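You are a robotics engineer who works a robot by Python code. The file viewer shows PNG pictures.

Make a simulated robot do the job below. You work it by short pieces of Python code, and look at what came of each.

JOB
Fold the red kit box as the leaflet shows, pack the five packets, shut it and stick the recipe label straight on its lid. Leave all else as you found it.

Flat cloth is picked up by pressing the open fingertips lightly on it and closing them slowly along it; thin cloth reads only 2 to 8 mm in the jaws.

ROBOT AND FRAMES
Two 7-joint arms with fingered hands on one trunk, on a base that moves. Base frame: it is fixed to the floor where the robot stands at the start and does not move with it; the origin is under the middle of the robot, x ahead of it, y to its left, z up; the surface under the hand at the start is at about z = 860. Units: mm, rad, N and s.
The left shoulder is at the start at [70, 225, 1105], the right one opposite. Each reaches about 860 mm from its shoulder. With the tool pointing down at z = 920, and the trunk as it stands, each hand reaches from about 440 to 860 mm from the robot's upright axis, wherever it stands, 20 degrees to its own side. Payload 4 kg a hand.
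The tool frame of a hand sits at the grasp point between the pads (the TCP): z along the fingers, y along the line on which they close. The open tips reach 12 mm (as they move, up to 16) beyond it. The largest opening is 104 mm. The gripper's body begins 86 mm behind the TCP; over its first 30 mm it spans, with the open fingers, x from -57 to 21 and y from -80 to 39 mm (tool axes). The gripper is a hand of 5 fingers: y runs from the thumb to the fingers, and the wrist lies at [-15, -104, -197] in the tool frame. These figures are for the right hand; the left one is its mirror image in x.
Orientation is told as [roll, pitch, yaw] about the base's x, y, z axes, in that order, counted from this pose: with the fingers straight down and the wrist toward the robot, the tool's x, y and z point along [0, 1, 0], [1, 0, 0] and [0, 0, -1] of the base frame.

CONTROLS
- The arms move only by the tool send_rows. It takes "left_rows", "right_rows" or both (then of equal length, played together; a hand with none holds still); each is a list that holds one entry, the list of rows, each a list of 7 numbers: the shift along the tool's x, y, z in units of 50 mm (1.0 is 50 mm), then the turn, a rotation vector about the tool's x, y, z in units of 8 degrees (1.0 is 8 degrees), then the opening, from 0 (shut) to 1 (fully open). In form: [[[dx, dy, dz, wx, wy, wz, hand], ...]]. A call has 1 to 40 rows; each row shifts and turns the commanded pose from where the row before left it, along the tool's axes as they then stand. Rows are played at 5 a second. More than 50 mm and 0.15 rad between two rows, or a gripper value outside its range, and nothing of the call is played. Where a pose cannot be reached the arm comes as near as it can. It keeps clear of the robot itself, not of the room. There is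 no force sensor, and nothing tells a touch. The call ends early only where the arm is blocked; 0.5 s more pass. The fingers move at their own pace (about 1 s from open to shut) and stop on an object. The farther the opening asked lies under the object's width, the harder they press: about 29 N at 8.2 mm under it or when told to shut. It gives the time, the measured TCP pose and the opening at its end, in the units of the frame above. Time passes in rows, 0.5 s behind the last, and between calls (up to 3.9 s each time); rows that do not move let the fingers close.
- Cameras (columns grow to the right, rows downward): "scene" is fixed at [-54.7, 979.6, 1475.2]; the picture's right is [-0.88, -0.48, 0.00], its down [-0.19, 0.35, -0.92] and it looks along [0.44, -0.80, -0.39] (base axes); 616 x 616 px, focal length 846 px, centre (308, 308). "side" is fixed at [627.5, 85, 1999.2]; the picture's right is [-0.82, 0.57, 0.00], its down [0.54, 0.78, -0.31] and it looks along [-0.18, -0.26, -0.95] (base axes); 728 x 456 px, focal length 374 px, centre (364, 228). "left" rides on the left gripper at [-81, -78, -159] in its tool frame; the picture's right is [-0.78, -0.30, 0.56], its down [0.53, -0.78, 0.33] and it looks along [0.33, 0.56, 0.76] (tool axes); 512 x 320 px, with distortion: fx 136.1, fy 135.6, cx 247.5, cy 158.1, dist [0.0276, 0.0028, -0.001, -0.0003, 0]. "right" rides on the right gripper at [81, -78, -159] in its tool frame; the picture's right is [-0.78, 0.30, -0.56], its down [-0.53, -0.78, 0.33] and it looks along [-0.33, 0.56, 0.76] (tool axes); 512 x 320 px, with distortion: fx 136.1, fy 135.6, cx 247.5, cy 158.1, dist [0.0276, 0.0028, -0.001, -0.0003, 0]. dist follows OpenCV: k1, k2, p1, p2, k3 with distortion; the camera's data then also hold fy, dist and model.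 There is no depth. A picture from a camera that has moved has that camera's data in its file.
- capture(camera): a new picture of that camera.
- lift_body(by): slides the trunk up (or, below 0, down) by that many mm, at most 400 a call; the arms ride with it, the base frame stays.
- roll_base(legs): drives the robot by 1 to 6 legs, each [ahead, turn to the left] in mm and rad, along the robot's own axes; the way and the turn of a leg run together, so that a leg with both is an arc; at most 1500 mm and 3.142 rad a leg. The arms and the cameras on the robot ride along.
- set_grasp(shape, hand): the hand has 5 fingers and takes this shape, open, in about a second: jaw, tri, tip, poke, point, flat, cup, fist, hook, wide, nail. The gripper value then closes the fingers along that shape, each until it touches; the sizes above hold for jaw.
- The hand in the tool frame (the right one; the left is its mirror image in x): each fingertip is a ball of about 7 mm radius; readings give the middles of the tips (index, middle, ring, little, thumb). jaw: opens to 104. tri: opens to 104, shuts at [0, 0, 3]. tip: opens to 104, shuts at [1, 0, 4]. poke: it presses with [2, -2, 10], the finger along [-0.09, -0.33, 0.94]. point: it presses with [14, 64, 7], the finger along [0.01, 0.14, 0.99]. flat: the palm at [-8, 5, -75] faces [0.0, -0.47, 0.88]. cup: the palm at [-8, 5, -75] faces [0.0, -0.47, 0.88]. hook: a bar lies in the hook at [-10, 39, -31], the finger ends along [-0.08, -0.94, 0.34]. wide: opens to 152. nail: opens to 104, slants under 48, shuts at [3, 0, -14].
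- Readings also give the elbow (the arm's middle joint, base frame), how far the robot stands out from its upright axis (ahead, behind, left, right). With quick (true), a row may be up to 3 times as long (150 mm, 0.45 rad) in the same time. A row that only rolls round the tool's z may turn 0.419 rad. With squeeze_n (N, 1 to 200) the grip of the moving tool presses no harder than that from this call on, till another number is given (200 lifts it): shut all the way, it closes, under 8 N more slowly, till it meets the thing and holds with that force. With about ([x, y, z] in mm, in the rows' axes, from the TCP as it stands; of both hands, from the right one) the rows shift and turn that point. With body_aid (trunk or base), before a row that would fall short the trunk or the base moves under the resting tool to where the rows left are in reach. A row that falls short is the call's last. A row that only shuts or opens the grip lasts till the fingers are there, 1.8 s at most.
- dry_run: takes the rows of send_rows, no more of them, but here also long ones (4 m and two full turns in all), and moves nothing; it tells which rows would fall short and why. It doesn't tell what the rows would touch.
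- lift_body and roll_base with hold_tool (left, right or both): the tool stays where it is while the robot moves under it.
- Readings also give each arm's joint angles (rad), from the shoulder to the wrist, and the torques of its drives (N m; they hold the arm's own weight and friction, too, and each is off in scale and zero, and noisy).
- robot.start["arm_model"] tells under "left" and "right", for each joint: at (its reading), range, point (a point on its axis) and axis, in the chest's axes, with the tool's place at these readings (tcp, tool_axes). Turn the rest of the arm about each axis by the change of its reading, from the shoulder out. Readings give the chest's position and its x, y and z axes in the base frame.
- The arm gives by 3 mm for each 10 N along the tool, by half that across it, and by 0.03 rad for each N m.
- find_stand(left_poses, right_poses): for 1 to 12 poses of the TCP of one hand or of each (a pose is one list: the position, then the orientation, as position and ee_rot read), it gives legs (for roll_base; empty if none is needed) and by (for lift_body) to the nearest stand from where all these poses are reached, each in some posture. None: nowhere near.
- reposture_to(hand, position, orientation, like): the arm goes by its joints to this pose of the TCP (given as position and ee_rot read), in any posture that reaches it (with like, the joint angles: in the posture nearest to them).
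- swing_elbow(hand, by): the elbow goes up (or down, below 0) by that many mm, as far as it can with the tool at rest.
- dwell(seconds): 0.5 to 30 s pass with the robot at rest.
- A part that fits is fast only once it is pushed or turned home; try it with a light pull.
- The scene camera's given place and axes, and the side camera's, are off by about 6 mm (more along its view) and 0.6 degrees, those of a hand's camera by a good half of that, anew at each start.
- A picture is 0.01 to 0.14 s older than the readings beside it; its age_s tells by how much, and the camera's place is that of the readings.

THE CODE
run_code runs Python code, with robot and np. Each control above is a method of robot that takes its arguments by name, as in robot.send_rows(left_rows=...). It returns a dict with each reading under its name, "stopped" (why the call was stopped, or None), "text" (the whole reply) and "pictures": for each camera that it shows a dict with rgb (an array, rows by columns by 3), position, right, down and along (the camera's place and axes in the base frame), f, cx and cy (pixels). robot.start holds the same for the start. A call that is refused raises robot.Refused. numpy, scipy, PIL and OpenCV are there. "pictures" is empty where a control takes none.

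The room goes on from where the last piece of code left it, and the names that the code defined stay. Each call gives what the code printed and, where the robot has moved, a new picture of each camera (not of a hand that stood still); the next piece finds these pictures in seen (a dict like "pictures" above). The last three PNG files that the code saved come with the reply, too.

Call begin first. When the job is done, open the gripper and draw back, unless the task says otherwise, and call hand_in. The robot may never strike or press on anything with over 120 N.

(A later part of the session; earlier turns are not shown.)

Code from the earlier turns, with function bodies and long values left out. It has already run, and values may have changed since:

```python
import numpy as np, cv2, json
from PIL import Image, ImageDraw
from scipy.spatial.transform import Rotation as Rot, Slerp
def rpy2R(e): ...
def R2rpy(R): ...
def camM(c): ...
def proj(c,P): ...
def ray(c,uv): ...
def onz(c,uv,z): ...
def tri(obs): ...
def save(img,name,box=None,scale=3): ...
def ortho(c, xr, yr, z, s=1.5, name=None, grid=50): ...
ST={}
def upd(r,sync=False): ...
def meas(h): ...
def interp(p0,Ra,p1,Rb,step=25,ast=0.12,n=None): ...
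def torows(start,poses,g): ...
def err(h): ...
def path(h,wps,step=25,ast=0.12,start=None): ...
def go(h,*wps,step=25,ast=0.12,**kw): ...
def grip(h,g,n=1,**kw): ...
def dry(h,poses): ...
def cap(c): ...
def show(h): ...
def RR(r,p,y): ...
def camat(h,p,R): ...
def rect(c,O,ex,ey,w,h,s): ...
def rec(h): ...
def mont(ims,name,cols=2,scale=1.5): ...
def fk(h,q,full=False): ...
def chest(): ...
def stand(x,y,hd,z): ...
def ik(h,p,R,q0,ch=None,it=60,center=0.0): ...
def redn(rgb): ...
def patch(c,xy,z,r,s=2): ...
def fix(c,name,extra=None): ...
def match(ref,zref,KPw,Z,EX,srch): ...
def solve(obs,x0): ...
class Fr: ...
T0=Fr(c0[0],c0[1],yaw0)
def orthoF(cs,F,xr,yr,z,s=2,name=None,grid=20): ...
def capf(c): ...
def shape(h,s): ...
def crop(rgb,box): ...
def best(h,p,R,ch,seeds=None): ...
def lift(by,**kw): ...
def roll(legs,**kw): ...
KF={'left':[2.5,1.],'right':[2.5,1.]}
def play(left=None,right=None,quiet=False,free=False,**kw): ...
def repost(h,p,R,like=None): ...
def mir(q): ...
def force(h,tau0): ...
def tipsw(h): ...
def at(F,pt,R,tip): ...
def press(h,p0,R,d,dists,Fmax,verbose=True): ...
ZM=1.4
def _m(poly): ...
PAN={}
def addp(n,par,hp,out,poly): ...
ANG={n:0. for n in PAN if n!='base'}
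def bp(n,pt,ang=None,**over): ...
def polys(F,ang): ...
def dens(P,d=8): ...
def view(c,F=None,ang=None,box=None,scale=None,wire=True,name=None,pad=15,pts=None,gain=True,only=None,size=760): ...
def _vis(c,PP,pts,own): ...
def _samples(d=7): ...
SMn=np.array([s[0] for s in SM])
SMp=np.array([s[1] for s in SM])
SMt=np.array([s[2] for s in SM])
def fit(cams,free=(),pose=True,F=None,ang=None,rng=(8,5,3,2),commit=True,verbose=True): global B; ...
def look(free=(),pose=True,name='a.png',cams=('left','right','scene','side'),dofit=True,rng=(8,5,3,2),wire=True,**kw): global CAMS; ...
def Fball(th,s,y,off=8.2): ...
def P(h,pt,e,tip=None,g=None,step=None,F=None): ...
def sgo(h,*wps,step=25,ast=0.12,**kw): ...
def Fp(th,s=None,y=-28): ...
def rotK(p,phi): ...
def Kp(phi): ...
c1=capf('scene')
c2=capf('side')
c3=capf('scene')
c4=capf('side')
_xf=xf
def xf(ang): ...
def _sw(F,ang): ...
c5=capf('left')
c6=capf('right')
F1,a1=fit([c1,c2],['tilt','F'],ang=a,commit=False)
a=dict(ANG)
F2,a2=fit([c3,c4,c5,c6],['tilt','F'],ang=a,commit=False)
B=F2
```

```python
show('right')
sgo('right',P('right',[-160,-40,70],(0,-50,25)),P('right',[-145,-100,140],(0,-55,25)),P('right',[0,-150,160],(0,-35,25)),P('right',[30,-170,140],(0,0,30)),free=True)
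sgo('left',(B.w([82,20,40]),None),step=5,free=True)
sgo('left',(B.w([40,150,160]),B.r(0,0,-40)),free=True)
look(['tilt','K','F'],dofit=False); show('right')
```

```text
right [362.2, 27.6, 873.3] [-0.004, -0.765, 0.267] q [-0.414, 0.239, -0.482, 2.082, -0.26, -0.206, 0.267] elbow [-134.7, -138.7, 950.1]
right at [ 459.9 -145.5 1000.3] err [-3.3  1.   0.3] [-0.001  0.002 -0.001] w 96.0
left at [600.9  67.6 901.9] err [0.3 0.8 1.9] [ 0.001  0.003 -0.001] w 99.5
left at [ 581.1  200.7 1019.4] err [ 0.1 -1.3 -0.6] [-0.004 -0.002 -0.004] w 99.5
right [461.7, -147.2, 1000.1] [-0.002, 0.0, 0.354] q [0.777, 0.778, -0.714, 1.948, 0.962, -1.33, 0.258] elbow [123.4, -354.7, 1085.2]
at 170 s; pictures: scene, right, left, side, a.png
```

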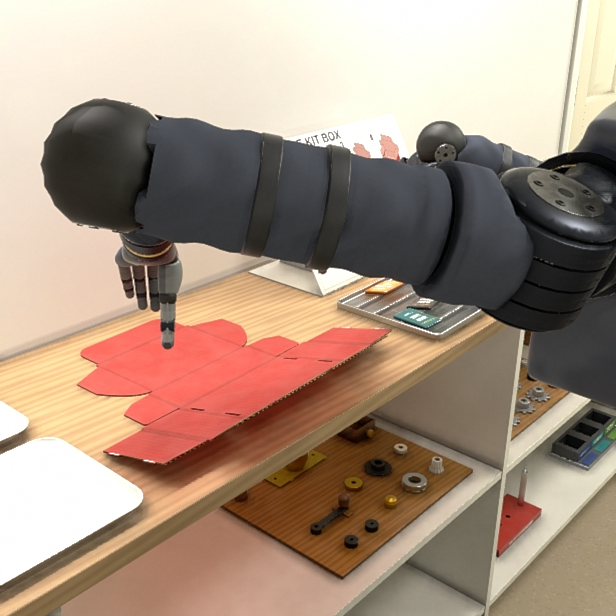

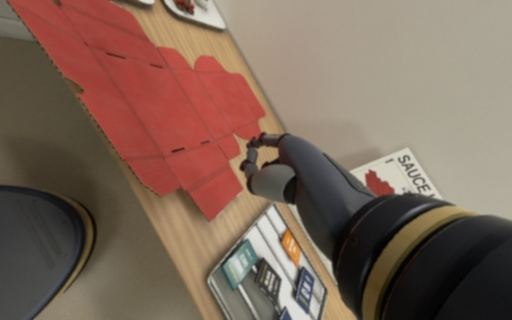

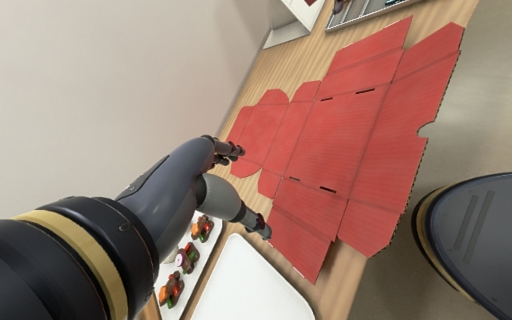

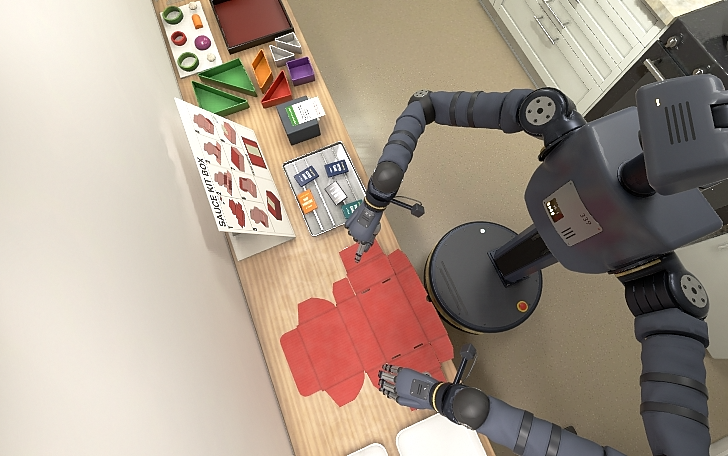

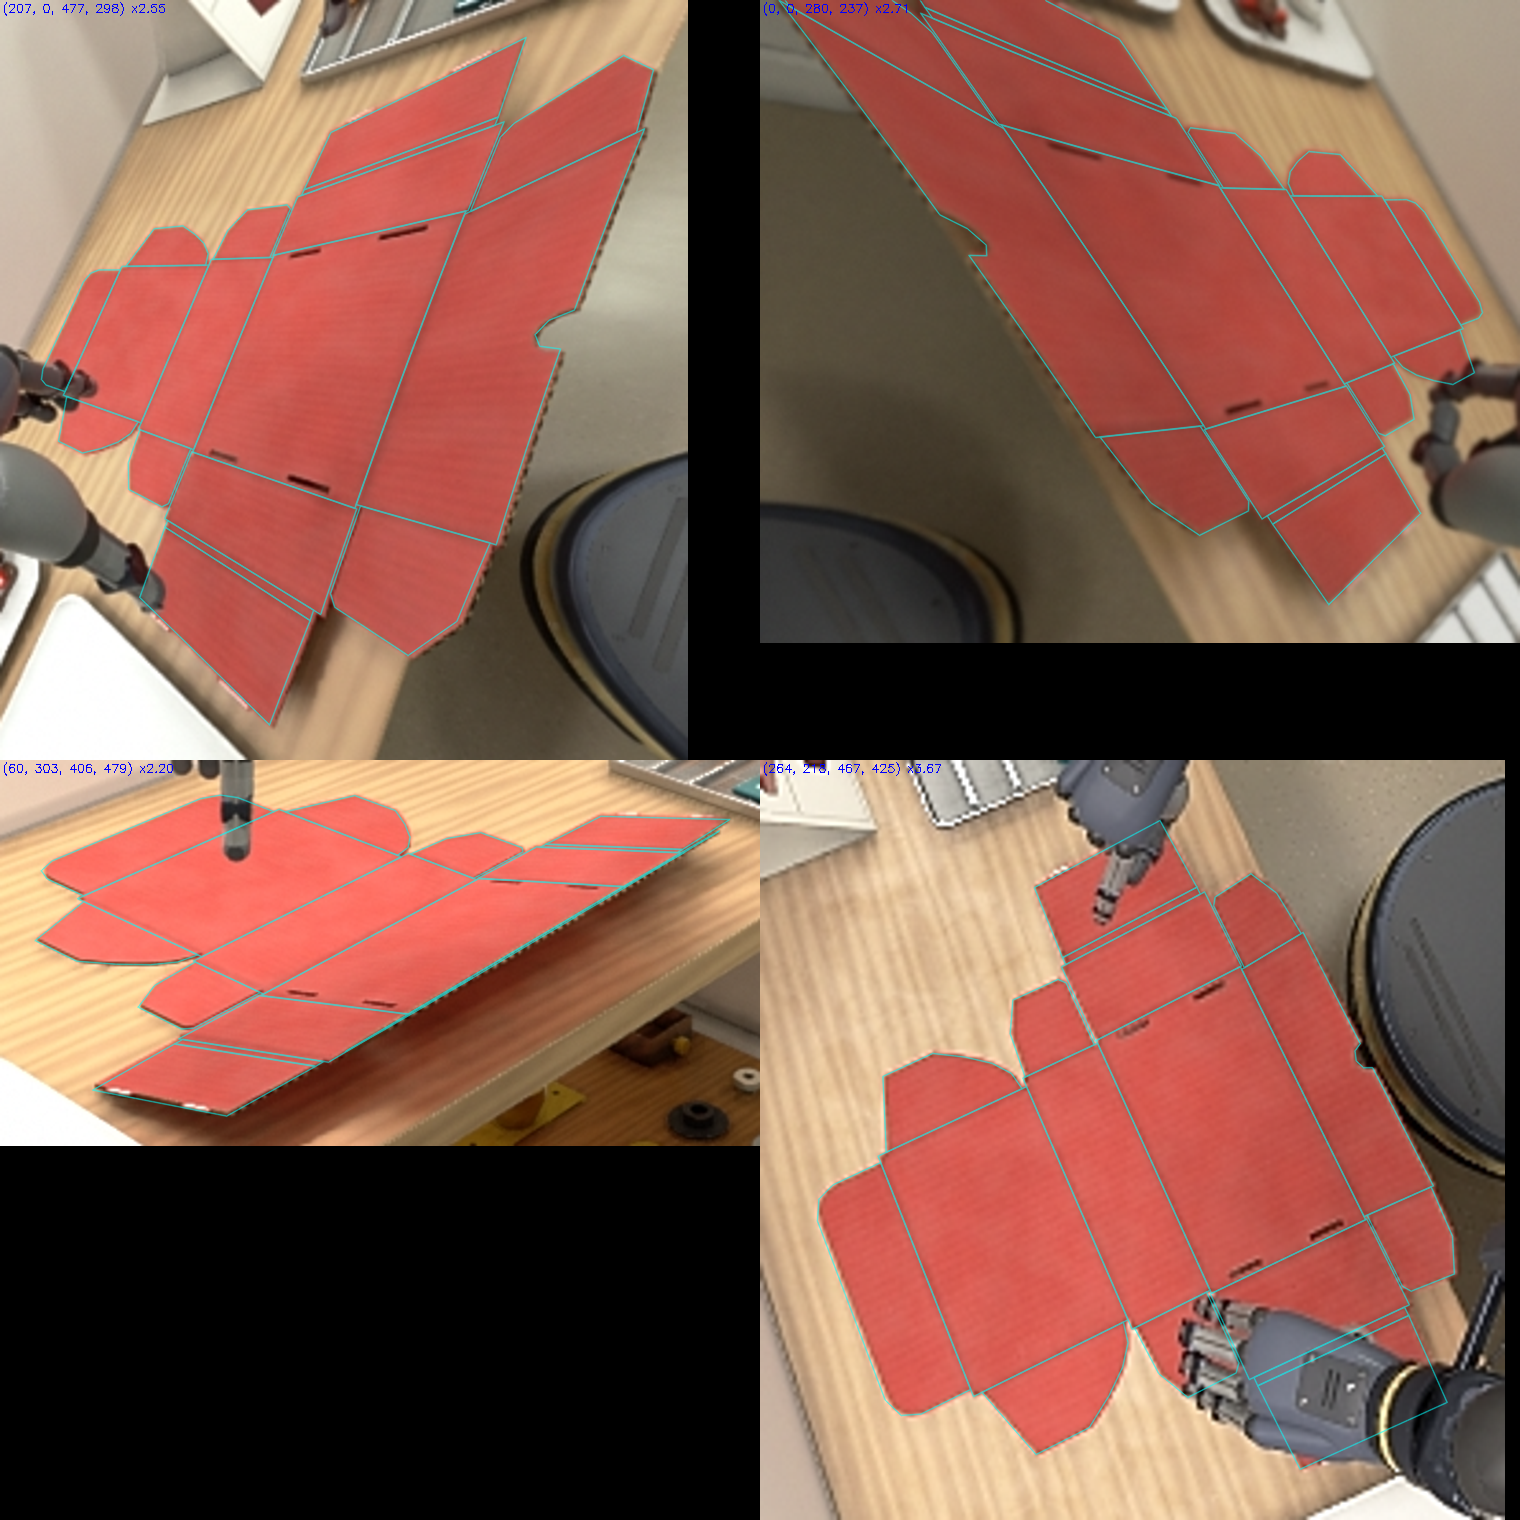

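```python
lib6=r'''
MCP=np.array([(-8,35,-82),(10,37,-82),(27,33,-83),(42,24,-86.)])
FL=np.array([(46,25,18),(49,27,18),(46,25,18),(38,20,17.)])
def _finger(m,t,L,cpl=0.75):
    d=np.hypot(t[1]-m[1],t[2]-m[2]); best=None
    for a in np.linspace(0,2.0,81):
        pts=np.cumsum([[L[0],0],[L[1]*np.cos(a),L[1]*np.sin(a)],[L[2]*np.cos(a+min(a*cpl,1.45)),L[2]*np.sin(a+min(a*cpl,1.45))]],0)
        e=abs(np.linalg.norm(pts[-1])-d)
        if best is None or e<best[0]: best=(e,pts)
    pts=best[1]; z=(pts[:,0]+1j*pts[:,1]); z=z/z[-1]*((t[1]-m[1])+1j*(t[2]-m[2]))
    return [np.array(m,float)]+[np.array([m[0]+(t[0]-m[0])*f,m[1]+a.real,m[2]+a.imag]) for a,f in zip(z,(.55,.8,1))]
def handmodel(h,tips=None,shp=None):
    tips=np.array(ST[h+'_fingertips'] if tips is None else tips,float); shp=shp or ST[h+'_shape']; sg=np.array([1 if h=='left' else -1,1,1]); tips=tips*sg
    C=[]
    for i,n in enumerate(('idx','mid','ring','lit')):
        J=_finger(MCP[i],tips[i],FL[i]); C+=[(n+'1',J[0],J[1],9,9),(n+'2',J[1],J[2],9,8),(n+'3',J[2],J[3],8,7)]
        C.append(('palm',MCP[i]+[0,-4,-4],np.array([MCP[i][0]*.7+4,-40,-124]),12,18))
    t=tips[4]; b=np.array([-6,-28,-88.])
    if shp in('point','fist'): m=np.array([-22,-24,-50.]); ip=np.array([-22,12,-24.])
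    elif shp in('flat','hook','cup'): m=b+(t-b)*.45+[-8,0,4]; ip=b+(t-b)*.8+[-3,0,3]
    elif shp=='poke': m=np.array([-6,-44,-50.]); ip=np.array([-8,-18,-27.])
    else:
        m=np.array([-3,np.interp(t[1],[-60,-8],[-44,-32]),-50.]); ip=t+([0,np.interp(t[1],[-60,-30,-8],[8,-6,-9]),-19] if not(shp=='nail' and t[2]<-8) else [0,-19,-4])
    C+=[('th1',b,m,18,13),('th2',m,ip,11,10),('th3',ip,t,9,7.5)]
    C+=[('wrist',np.array([15,-50,-130.]),np.array([15,-104,-197.]),38,42),('cam',np.array([-81,-78,-159.]),np.array([-87,-88,-172.]),17,20),('stalk',np.array([-81,-85,-170.]),np.array([0,-75,-160.]),8,8)]
    N=[];Pp=[];Rr=[]
    for n,a,b_,r0,r1 in C:
        k=max(2,int(np.linalg.norm(b_-a)/6)+1)
        for f in np.linspace(0,1,k): N.append(n); Pp.append((a+(b_-a)*f)*sg); Rr.append(r0+(r1-r0)*f)
    return np.array(N),np.array(Pp),np.array(Rr)
def pdist(Q,P):
    nn=np.cross(P[1]-P[0],P[-1]-P[0]); nn/=np.linalg.norm(nn); e1=P[1]-P[0]; e1/=np.linalg.norm(e1); e2=np.cross(nn,e1)
    q=np.c_[(Q-P[0])@e1,(Q-P[0])@e2]; hgt=(Q-P[0])@nn; pl=np.c_[(P-P[0])@e1,(P-P[0])@e2]; ins=np.zeros(len(q),bool); de=np.full(len(q),1e9)
    for a,b in zip(pl,np.roll(pl,-1,0)):
        ins^=((a[1]>q[:,1])!=(b[1]>q[:,1]))&(q[:,0]<(b[0]-a[0])*(q[:,1]-a[1])/(b[1]-a[1]+1e-12)+a[0])
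        t=np.clip((q-a)@(b-a)/((b-a)@(b-a)),0,1); de=np.minimum(de,np.linalg.norm(q-a-t[:,None]*(b-a),axis=1))
    return np.hypot(hgt,np.where(ins,0,de))
def clear(hm,pose,ang=None,thr=6,F=None,other=None):
    F=F or B; N,Pp,Rr=hm; Q=Pp@pose[1].T+pose[0]; a=dict(ANG); a.update(ang or {}); out=[]
    dd={n:pdist(Q,P)-Rr-1.2 for n,P in polys(F,a).items()}
    q=T0.b(Q); ex=np.minimum(q[:,0]-(-121+q[:,1]*0.0333),0); dd['table']=np.hypot(ex,np.maximum(q[:,2],0))-Rr+np.where(ex==0,np.minimum(q[:,2],0),0)
    dd['wall']=372+q[:,1]*0.0333-q[:,0]-Rr
    if other is not None:
        (N2,P2,R2),ps=other; Q2=P2@ps[1].T+ps[0]; dd['other']=(np.linalg.norm(Q[:,None]-Q2[None],axis=2)-R2[None]).min(1)-Rr
    for n,d in dd.items():
        for part in set(N[d<thr]): out.append((round(float(d[N==part].min()),1),str(part),n))
    return sorted(out)
def fmt(o,n=6): return ' '.join('%s/%s:%.0f'%(p,q,d) for d,p,q in o[:n])
def drawhand(c,h,pose=None,hm=None,box=None,scale=3):
    N,Pp,Rr=hm or handmodel(h); pose=pose or meas(h); Q=Pp@pose[1].T+pose[0]; u=proj(c,Q)
    if box is None:
        H,W=c['rgb'].shape[:2]; v=u[[n not in('wrist','cam','stalk') for n in N]]; box=(max(0,v[:,0].min()-40),max(0,v[:,1].min()-40),min(W,v[:,0].max()+40),min(H,v[:,1].max()+40)); box=tuple(int(b) for b in box); scale=760/max(box[2]-box[0],box[3]-box[1])
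    im=Image.fromarray(c['rgb']).crop(box); im=np.array(im.resize((int(im.width*scale),int(im.height*scale)),Image.BICUBIC)); u=(u+.5-box[:2])*scale
    for k in range(len(N)):
        if k in(0,len(N)-1) or N[k]!=N[k-1] or N[k]!=N[k+1]:
            dz=(Q[k]-c['position'])@c['along']
            if dz>20: cv2.circle(im,tuple(u[k].astype(int)),int(Rr[k]*c['f']/dz*scale),(0,255,0),1,cv2.LINE_AA)
    return im
'''
open('lib6.py','w').write(lib6); exec(lib6)
cs_=CAMS['scene']
hmR=handmodel('right')
poseR=Kp(12)
mont([drawhand(c3,'right',(poseR[0],poseR[1]),hmR),drawhand(CAMS['side'],'right'),drawhand(c3,'left',(B.w([82,20,13]),B.r(0,0,-90))),drawhand(CAMS['right'],'right')],'a.png',2,1)
```

```text
at 170 s; pictures: a.png
```

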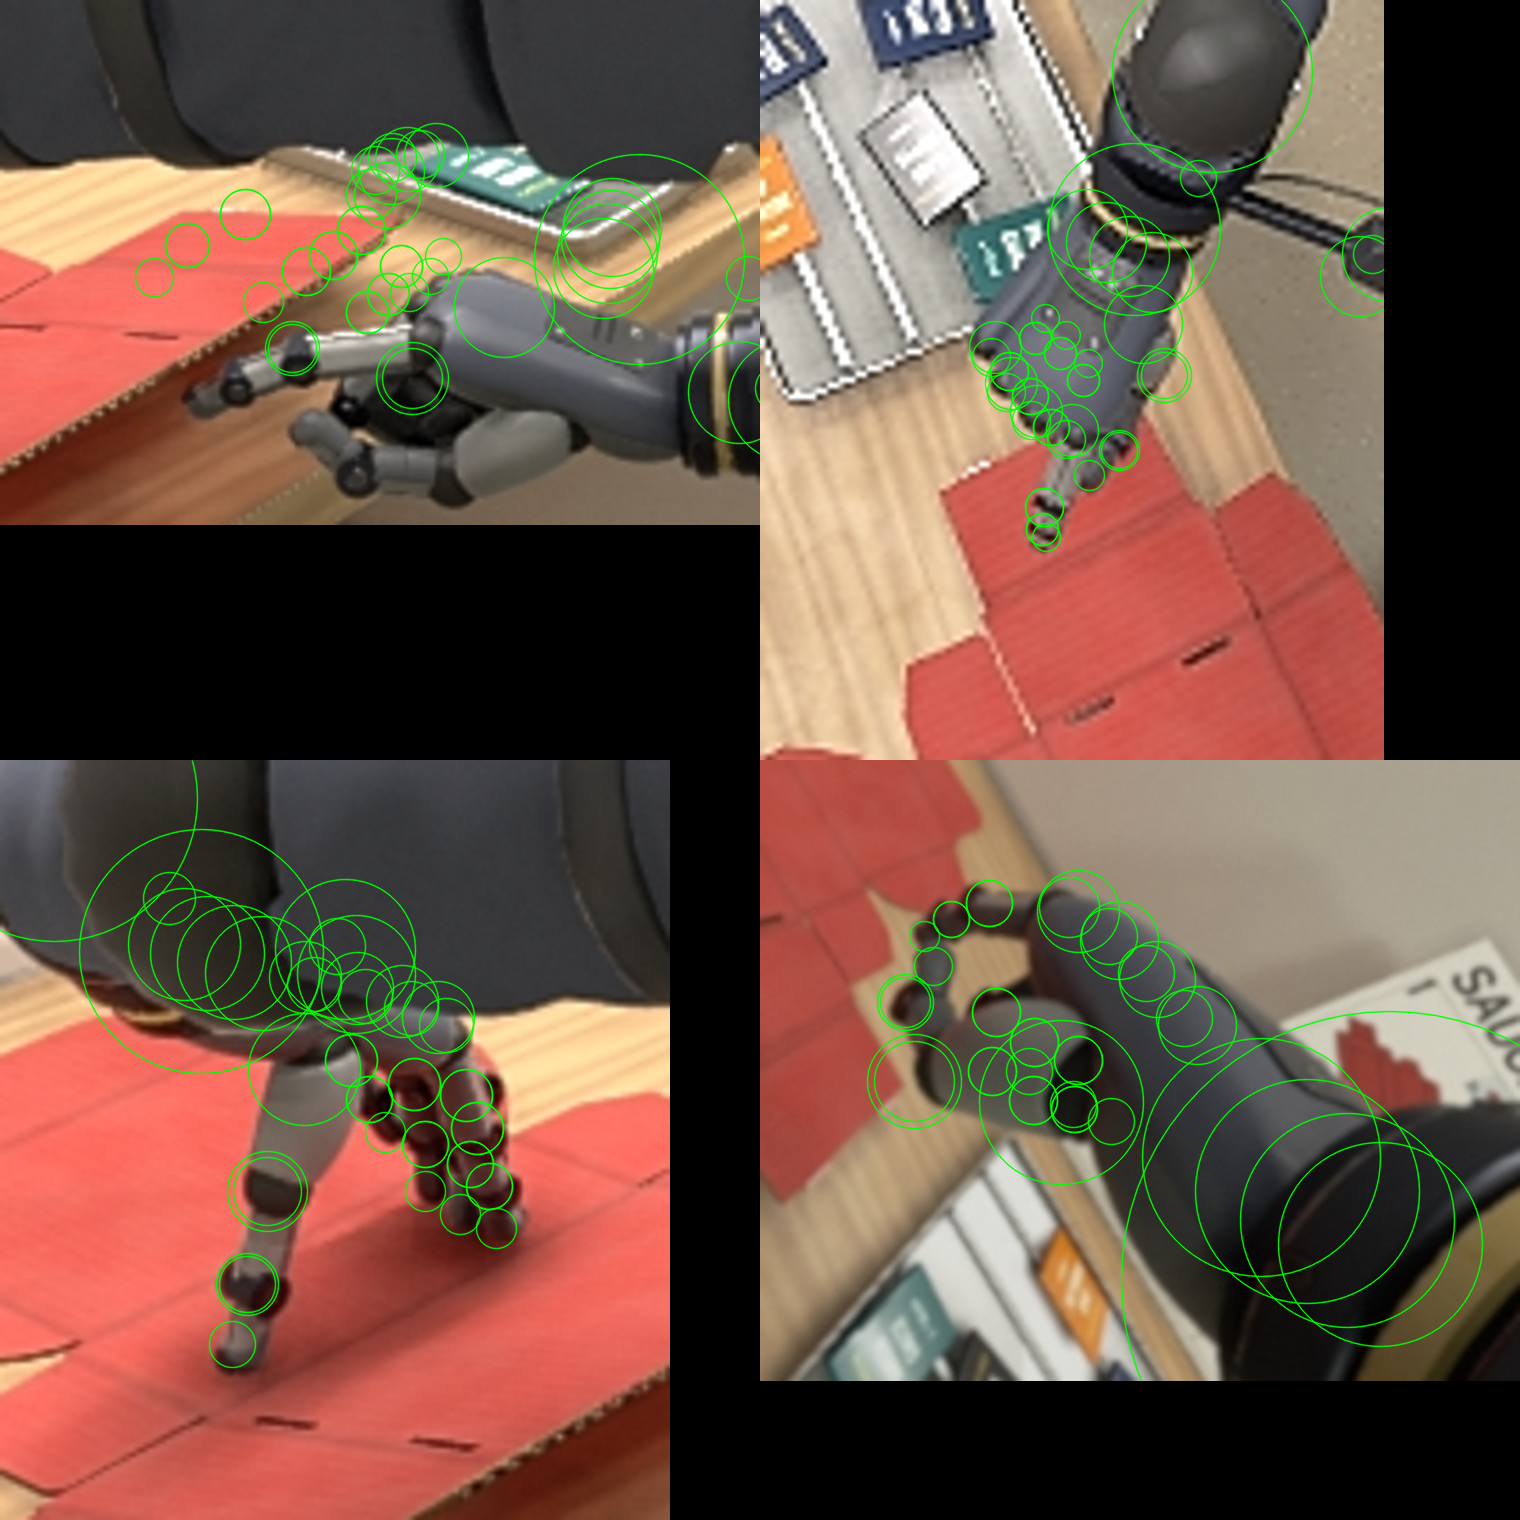

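```python
roll([[90,0]]); KF['left'][0]=KF['right'][0]=2.5
hmR=handmodel('right')
e=(0,3,40)
for z,t in((30,15.6),(20,15.6),(9,0)):
    w=P('right',[22,-30,z],e); print(z,fmt(clear(hmR,w,{'tilt':t,'K':15.6-t},15)))
w=P('right',[22,-30,10],e)
for k in(90,100,112): print(k,fmt(clear(hmR,w,{'tilt':0,'K':k,'lid':18},20)))
sgo('right',P('right',[22,-60,100],e),free=True)
sgo('right',P('right',[22,-30,36],e),free=True,step=12)
sgo('right',P('right',[22,-30,20],e),P('right',[22,-30,5],e),step=3)
ANG['tilt']=0; ANG['K']=15.6
look(['K','F','lid'])
```

```text
base [63.5, 115.4, -0.215] in T0 [-464.  -47.] -2.3457614205755872
30 idx3/base:7
20 idx3/base:-2 th2/base:9 th3/base:10 idx3/table:13 idx2/base:14
9 idx3/base:-0 idx3/table:2
90 idx3/base:1 idx3/table:3 palm/lid:13 palm/wR:13 lit1/lid:15 lit1/wR:15
100 palm/lid:-6 palm/wR:-6 lit1/lid:-3 lit1/wR:-3 idx3/base:1 ring1/lid:1
112 wrist/wR:-29 palm/wR:-19 wrist/lid:-15 palm/lid:-14 ring1/lid:-9 lit1/lid:-9
right at [480.9 -45.3 962.4] err [ 0.2  0.2 -0.9] [-0.     0.001 -0.001] w 96.0
right at [484.9 -16.6 899.9] err [-0.8 -0.6  0.6] [-0.     0.001 -0.001] w 96.0
right at [485.3 -16.  871.2] err [-0.4 -0.   2.9] [ 0.004 -0.007 -0.002] w 96.0
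fit Fr(514.3,61.4,-9.53deg) in T0 [-11.1 -21.8] inl 874 / 1008 {'K': (np.float64(17.0), 0, 0), 'F': (np.float64(27.3), 122, 131), 'lid': (np.float64(-2.5), 0, 0)}
at 178 s; pictures: scene, right, left, side, a.png
```

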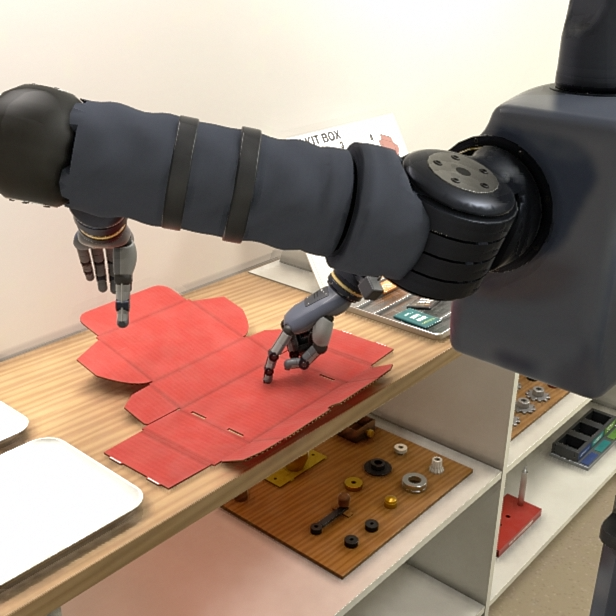

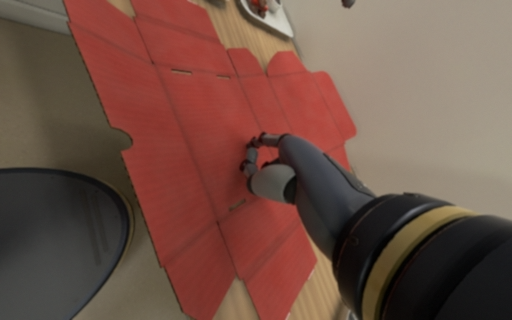

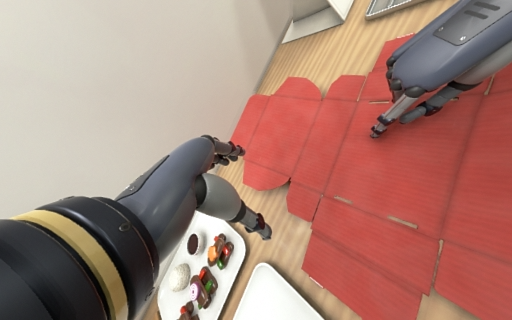

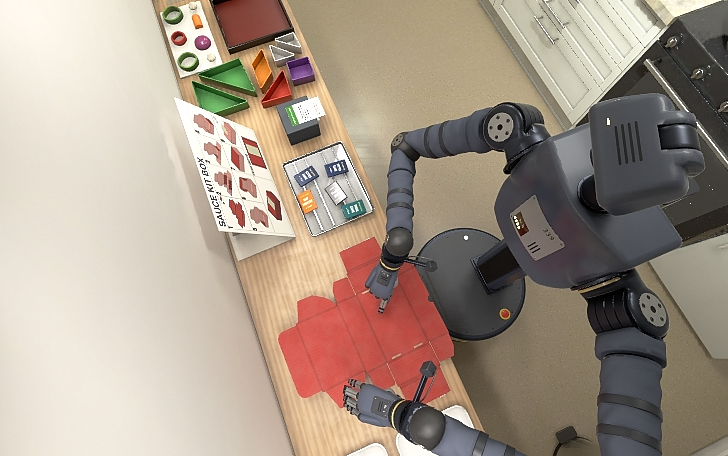

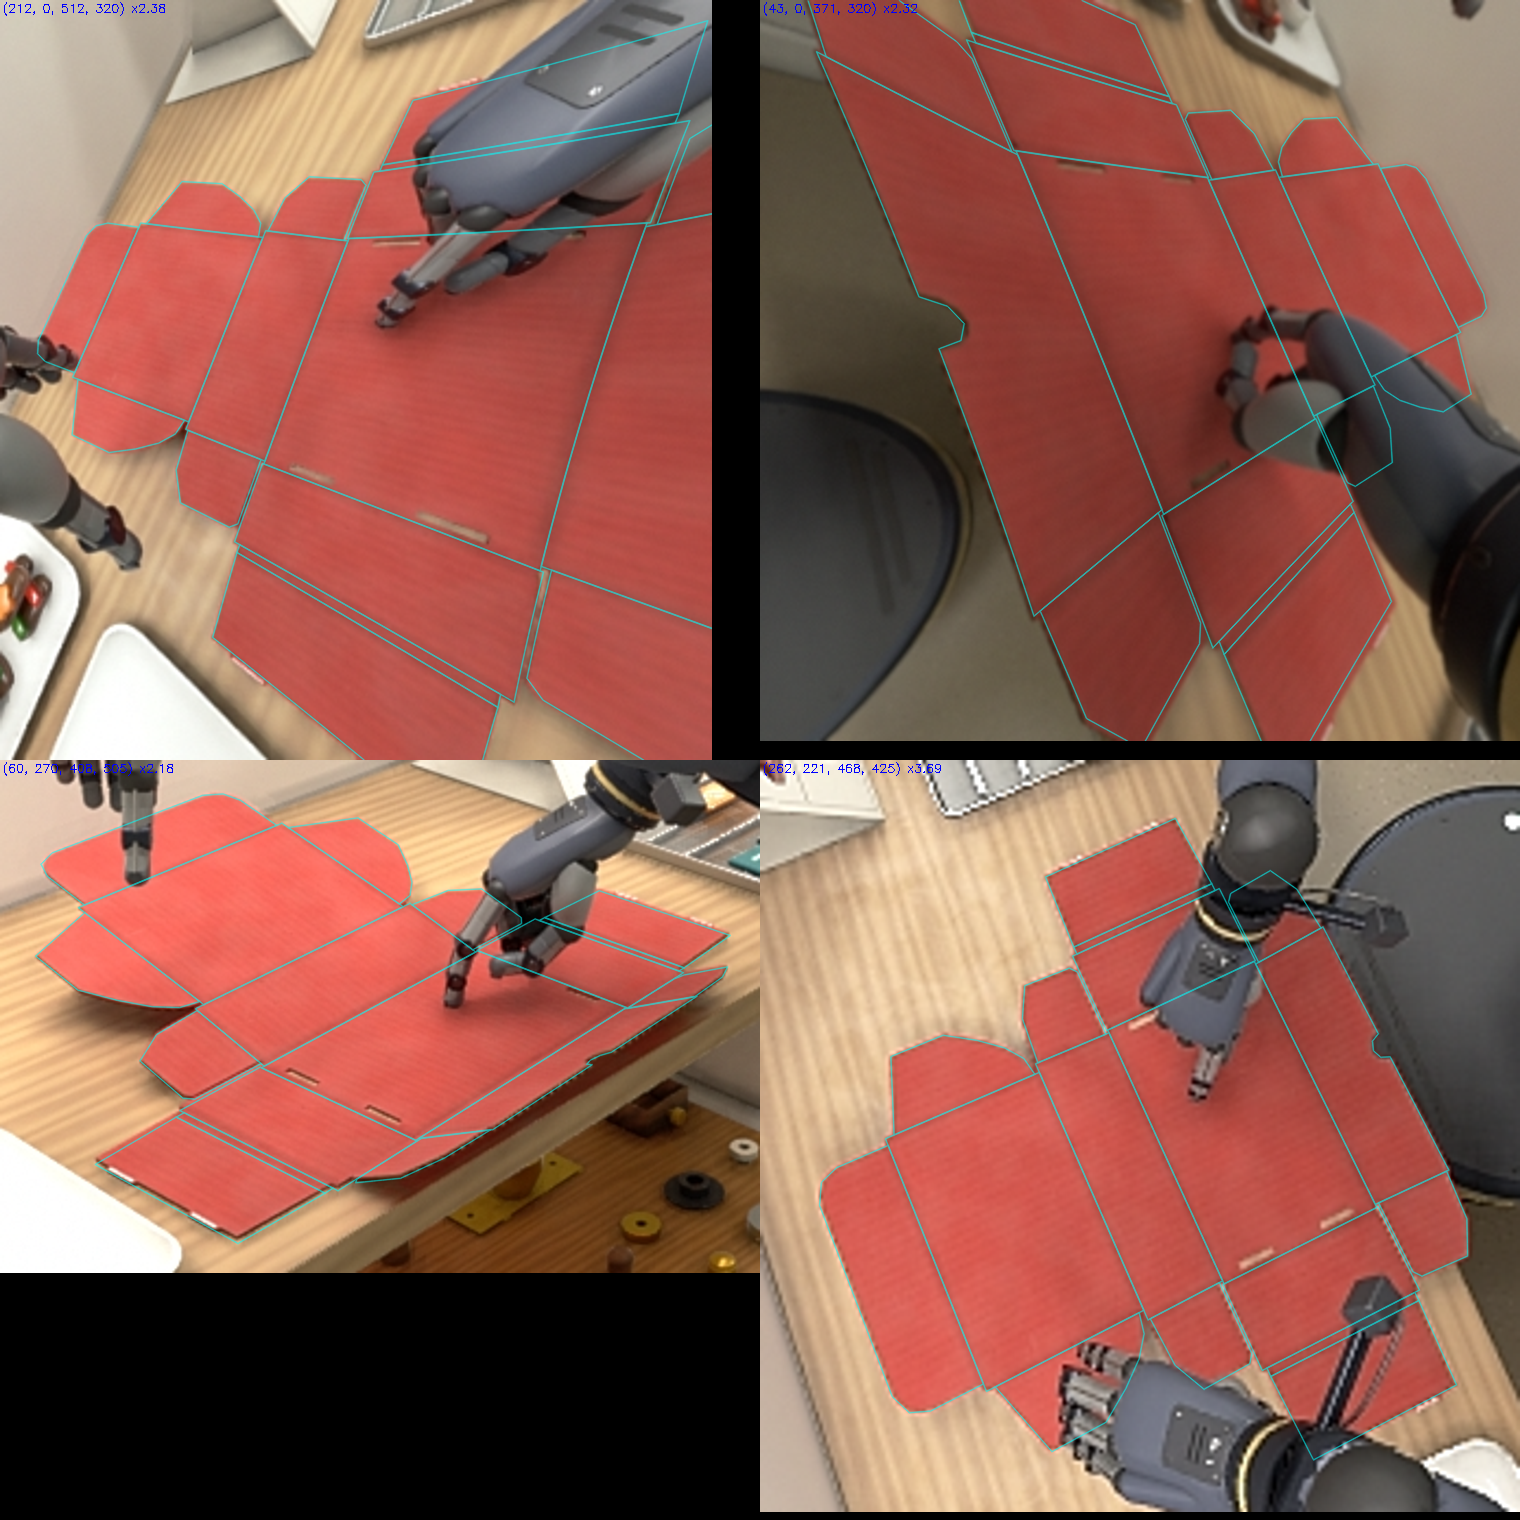

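```python
for pt,e in(([5,-30,10],(0,-6,10)),([0,-30,10],(0,-4,20)),([15,-30,10],(0,-8,0))):
    w=P('right',pt,e); print(pt,e,fmt(clear(hmR,w,{'K':112,'lid':18,'tuck':4},20),9))
shape('left','hook'); grip('left',1.0,2); hmL=handmodel('left'); print(ST['left_fingertips'])
tipH=np.array(ST['left_fingertips'][0])
def Ks(k):
    f=np.clip((k-17)/26,0,1); return {'K':k,'lid':-2.5+19.5*f,'tuck':4*f}
def Hp(k,y=56,off=8.5,xf_=311):
    return P('left',bp('tuck',[xf_,y,-off],**Ks(k)),(0,np.interp(k,[17,80,112],[0,0,10]),np.interp(k,[17,70,112],[0,0,0])),tipH)
q=ST['left_joint angles']; hold=P('right',[5,-30,10],(0,-6,10))
for k in(17,25,35,45,60,75,90,100,112):
    w=Hp(k); q,er,mar,_=ik('left',w[0],w[1],q,None,40,0.2)
    print(k,np.round(B.b(w[0]+w[1]@tipH)),round(er,1),round(mar.min(),2),fmt(clear(hmL,w,Ks(k),10,other=(hmR,hold)),8))
```

```text
[5, -30, 10] (0, -6, 10) idx3/base:1 idx3/table:3 th2/base:16 th3/base:17 idx2/base:18 th2/table:18 th3/table:20
[0, -30, 10] (0, -4, 20) idx3/base:1 idx3/table:3 palm/lid:17 idx2/base:18 th2/base:18 palm/wR:18 th3/base:19 ring1/lid:20
[15, -30, 10] (0, -8, 0) idx3/base:1 idx3/table:3 th2/base:14 th3/base:15 th2/table:17 idx2/base:18 th3/table:18
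left at [ 669.1  180.9 1020.6] err [0.6 0.1 0.8] [0. 0. 0.] w 40.1
[[-7.6, 34.1, -17.3], [10.2, 37.1, -11.1], [27.6, 30.3, -15.0], [46.6, 22.0, -30.1], [-49.4, 48.3, -42.0]]
17 [305.  56.  57.] 0.0 0.73 idx2/tuck:-2 idx3/tuck:-1 ring3/tuck:0 ring2/tuck:1 mid2/tuck:3 th3/tuck:4 mid3/tuck:5
25 [287.  56. 108.] 0.0 0.81 idx3/tuck:0 ring3/tuck:0 idx2/tuck:3 th3/tuck:3 ring2/tuck:4 mid2/tuck:7 mid3/tuck:7 th2/tuck:8
35 [250.  56. 163.] 0.0 0.79 ring3/tuck:-1 idx3/tuck:0 th3/tuck:2 th2/tuck:4 mid3/tuck:7 ring2/tuck:7 idx2/tuck:8
45 [202.  56. 203.] 0.0 0.65 ring3/tuck:-2 idx3/tuck:0 th2/tuck:3 th3/tuck:4 mid3/tuck:6 ring2/tuck:10
60 [145.  56. 231.] 0.0 0.57 ring3/tuck:-3 idx3/tuck:0 mid3/tuck:4 th2/tuck:4 th3/tuck:5
75 [ 83.  56. 244.] 0.0 0.38 ring3/tuck:-4 idx3/tuck:0 mid3/tuck:3 th2/tuck:8 th3/tuck:9
90 [ 20.  56. 240.] 0.0 0.2 ring3/tuck:-4 idx3/tuck:0 mid3/tuck:0
100 [-21.  56. 228.] 0.0 0.11 ring3/tuck:-4 mid3/tuck:-1 idx3/tuck:0
112 [-66.  56. 205.] 0.0 0.01 ring3/tuck:-4 mid3/tuck:-3 idx3/tuck:0
at 181 s; pictures: scene, right, left, side
```

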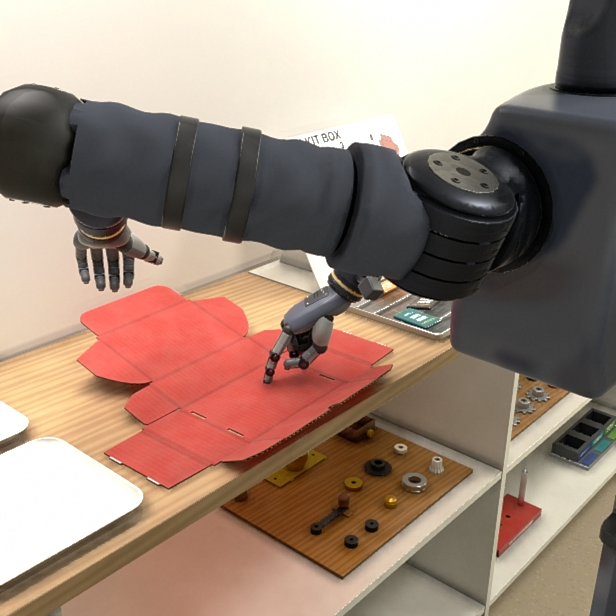

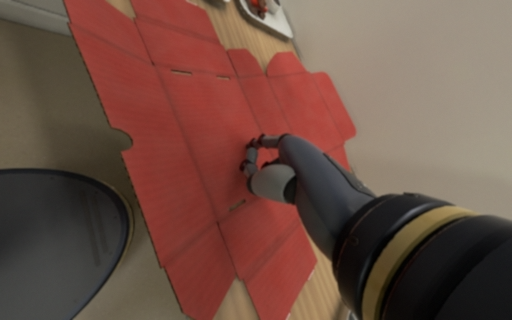

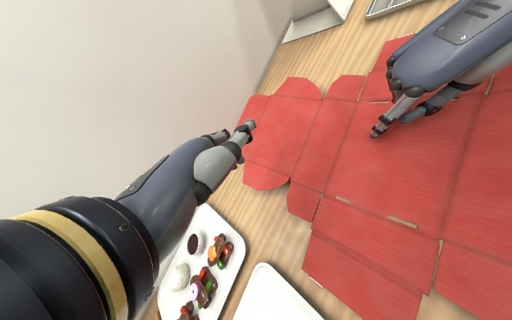

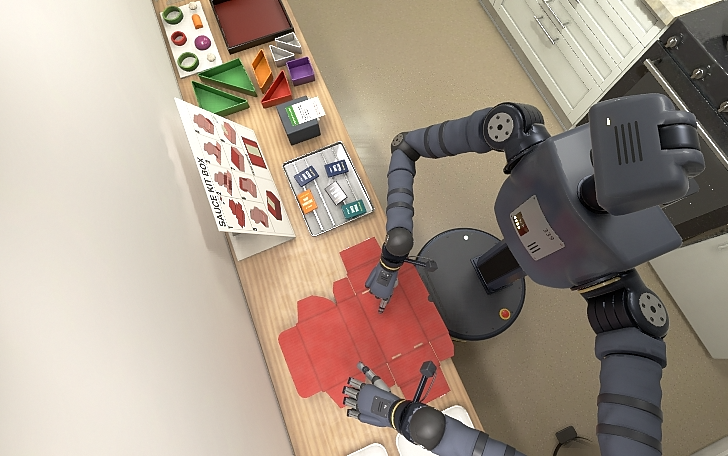

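```python
sgo('right',P('right',[22,-30,10.5],(0,3,40)),P('right',[12,-15,10],(0,-6,8)),P('right',[12,-15,4.5],(0,-6,8)),step=4,ast=0.08)
hold=P('right',[12,-15,9],(0,-6,8))
def Hp(k,y=62,off=8.5,xf_=313):
    return P('left',bp('tuck',[xf_,y,-off],**Ks(k)),(-12,np.interp(k,[17,30,60,112],[5,5,0,22]),0),tipH)
q=ST['left_joint angles']
for k in(17,25,35,45,60,75,90,100,112):
    w=Hp(k); q,er,mar,_=ik('left',w[0],w[1],q,None,40,0.2)
    print(k,np.round(B.b(w[0]+w[1]@tipH)),round(er,1),round(mar.min(),2),fmt(clear(hmL,w,Ks(k),10,other=(hmR,hold)),8))
wps=[P('left',[318,120,130],(-12,5,0),tipH),P('left',[318,120,50],(-12,5,0),tipH),P('left',[312,62,50],(-12,5,0),tipH)]
for w in path('left',wps,15): 
    o=clear(hmL,w,None,8)
    if o: print(np.round(B.b(w[0]+w[1]@tipH)),fmt(o))
```

```text
right at [460.9  33.5 859.1] err [0.2 0.8 1.2] [ 0.006 -0.011 -0.002] w 96.1
17 [306.  62.  58.] 0.0 0.78 idx3/tuck:0 idx2/tuck:1 ring3/tuck:8 mid2/tuck:9 ring2/tuck:9 mid3/tuck:10
25 [289.  62. 109.] 0.0 0.87 idx3/tuck:0 idx2/tuck:5 ring3/tuck:6
35 [251.  62. 165.] 0.0 0.95 idx3/tuck:0 ring3/tuck:4 mid3/tuck:9
45 [203.  62. 205.] 0.0 0.82 idx3/tuck:0 ring3/tuck:1 mid3/tuck:7
60 [146.  62. 233.] 0.0 0.55 ring3/tuck:-1 idx3/tuck:0 mid3/tuck:5
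75 [ 83.  62. 246.] 0.0 0.4 ring3/tuck:-4 idx3/tuck:0 mid3/tuck:1
90 [ 19.  62. 242.] 0.0 0.26 ring3/tuck:-4 mid3/tuck:-3 idx3/tuck:0 ring2/tuck:9
100 [-22.  62. 230.] 0.0 0.16 mid3/tuck:-5 ring3/tuck:-3 idx3/tuck:0 ring2/tuck:6 mid2/tuck:10
112 [-67.  62. 206.] 0.0 0.07 mid3/tuck:-7 ring3/tuck:-2 idx3/tuck:0 ring2/tuck:3 mid2/tuck:4
[316. 106.  50.] th2/tuck:8
[315.  91.  50.] th2/tuck:7 th3/tuck:8
[314.  76.  50.] th3/tuck:7 th2/tuck:7
[312.  62.  50.] th3/tuck:6 th2/tuck:7
at 185 s; pictures: scene, right, side
```

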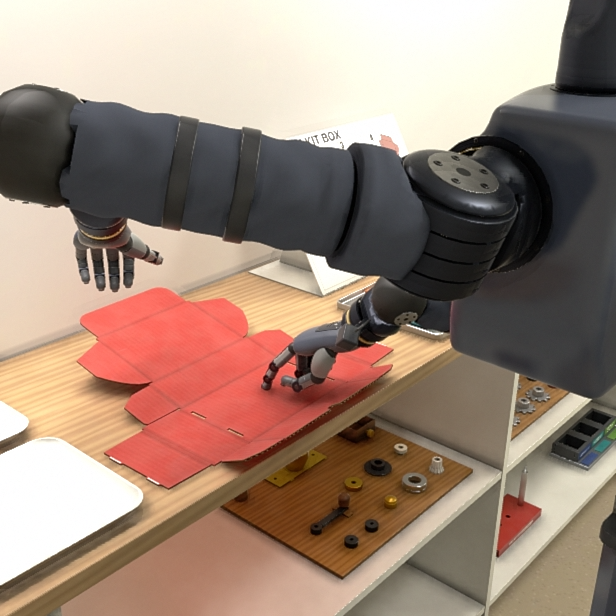

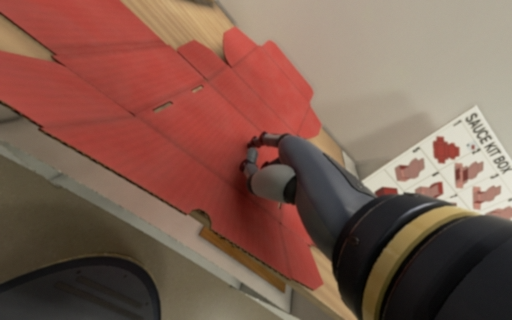

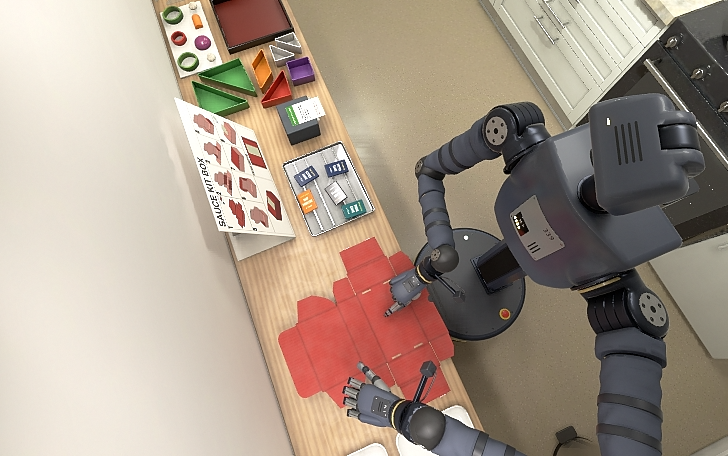

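```python
sgo('right',P('right',[12,-15,3.5],(0,-6,8)),step=4)
sgo('left',P('left',[280,140,170],(-8,5,-10),tipH),wps[0],free=True)
sgo('left',wps[1],wps[2],step=10,free=True)
c1=capf('scene')
sgo('left',*[Hp(k) for k in list(np.arange(17,45,1.5))+list(np.arange(45,81,2.5))],step=12)
ANG.update(Ks(80))
look(['K','lid','tuck'],rng=(14,10,8,5,3,2))
```

```text
right at [460.9  33.  858.6] err [0.2 0.3 1.7] [ 0.006 -0.013 -0.004] w 0.0
left at [811.3 135.6 975.6] err [-2.  -1.1  1.1] [0.002 0.002 0.002] w 40.1
left at [798.9  80.7 893.2] err [ 1.1  0.2 -1.3] [-0.     0.003  0.002] w 40.1
left at [ 551.3  122.3 1093.2] err [1.1 0.2 0.3] [ 0.002 -0.005 -0.003] w 40.1
fit Fr(514.5,60.9,-9.47deg) in T0 [-10.8 -22.2] inl 853 / 976 {'K': (np.float64(84.5), 76, 86), 'lid': (np.float64(13.0), 0, 0), 'tuck': (np.float64(3.0), 84, 96)}
at 198 s; pictures: scene, left, side, a.png
```

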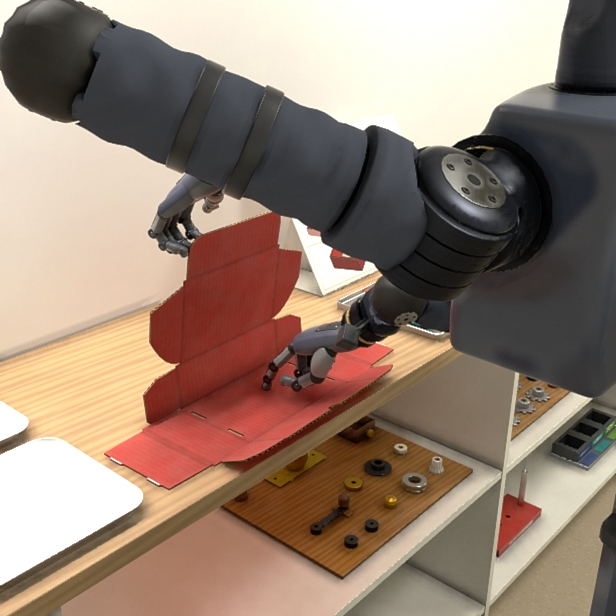

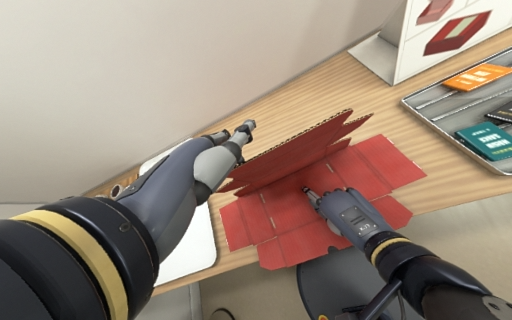

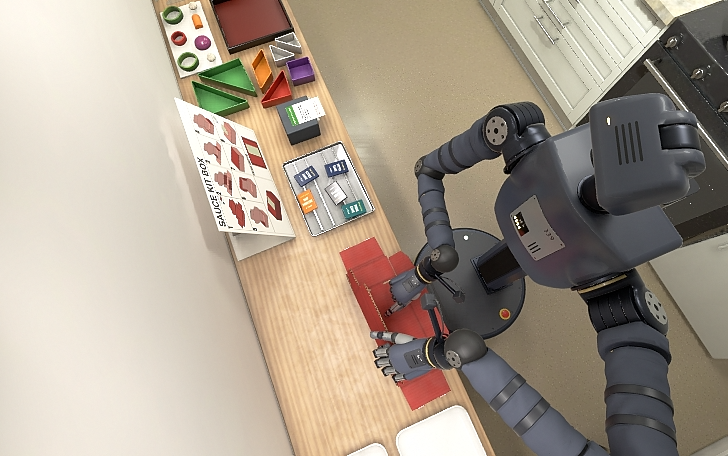

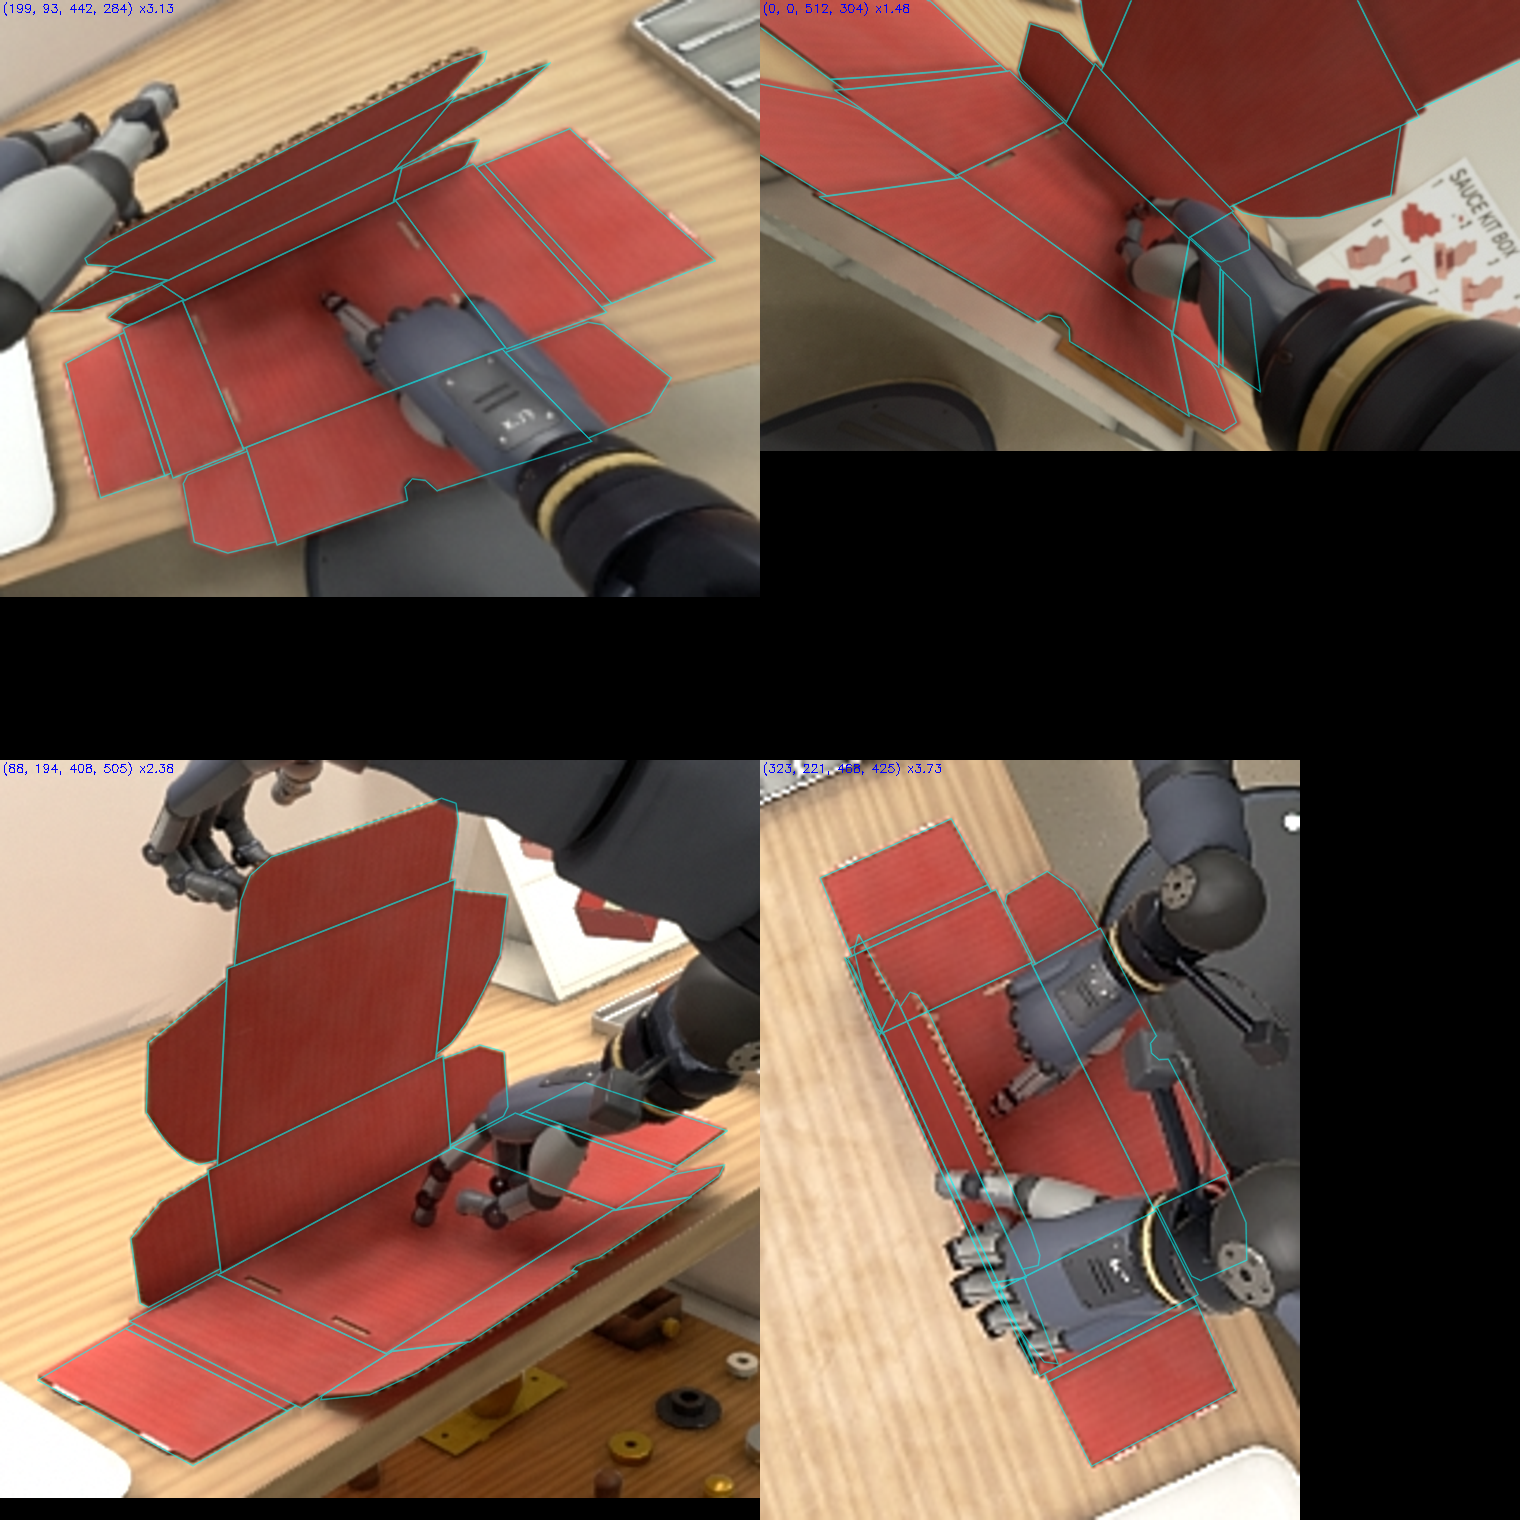

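```python
sgo('left',*[Hp(k) for k in np.arange(77.5,39,-2.5)],step=14,free=True)
ANG.update(K=61,lid=-1,tuck=0)
look(['K','lid','tuck'],rng=(20,14,10,8,5,3,2))
```

```text
left at [ 714.3   93.5 1031. ] err [ 0.3 -0.9 -0.4] [ 0.001 -0.    -0.003] w 40.1
fit Fr(514.4,62.0,-9.55deg) in T0 [-11.2 -21.2] inl 737 / 909 {'K': (np.float64(52.2), 84, 113), 'lid': (np.float64(-1.2), 0, 0), 'tuck': (np.float64(2.5), 73, 110)}
at 202 s; pictures: scene, right, left, side, a.png
```

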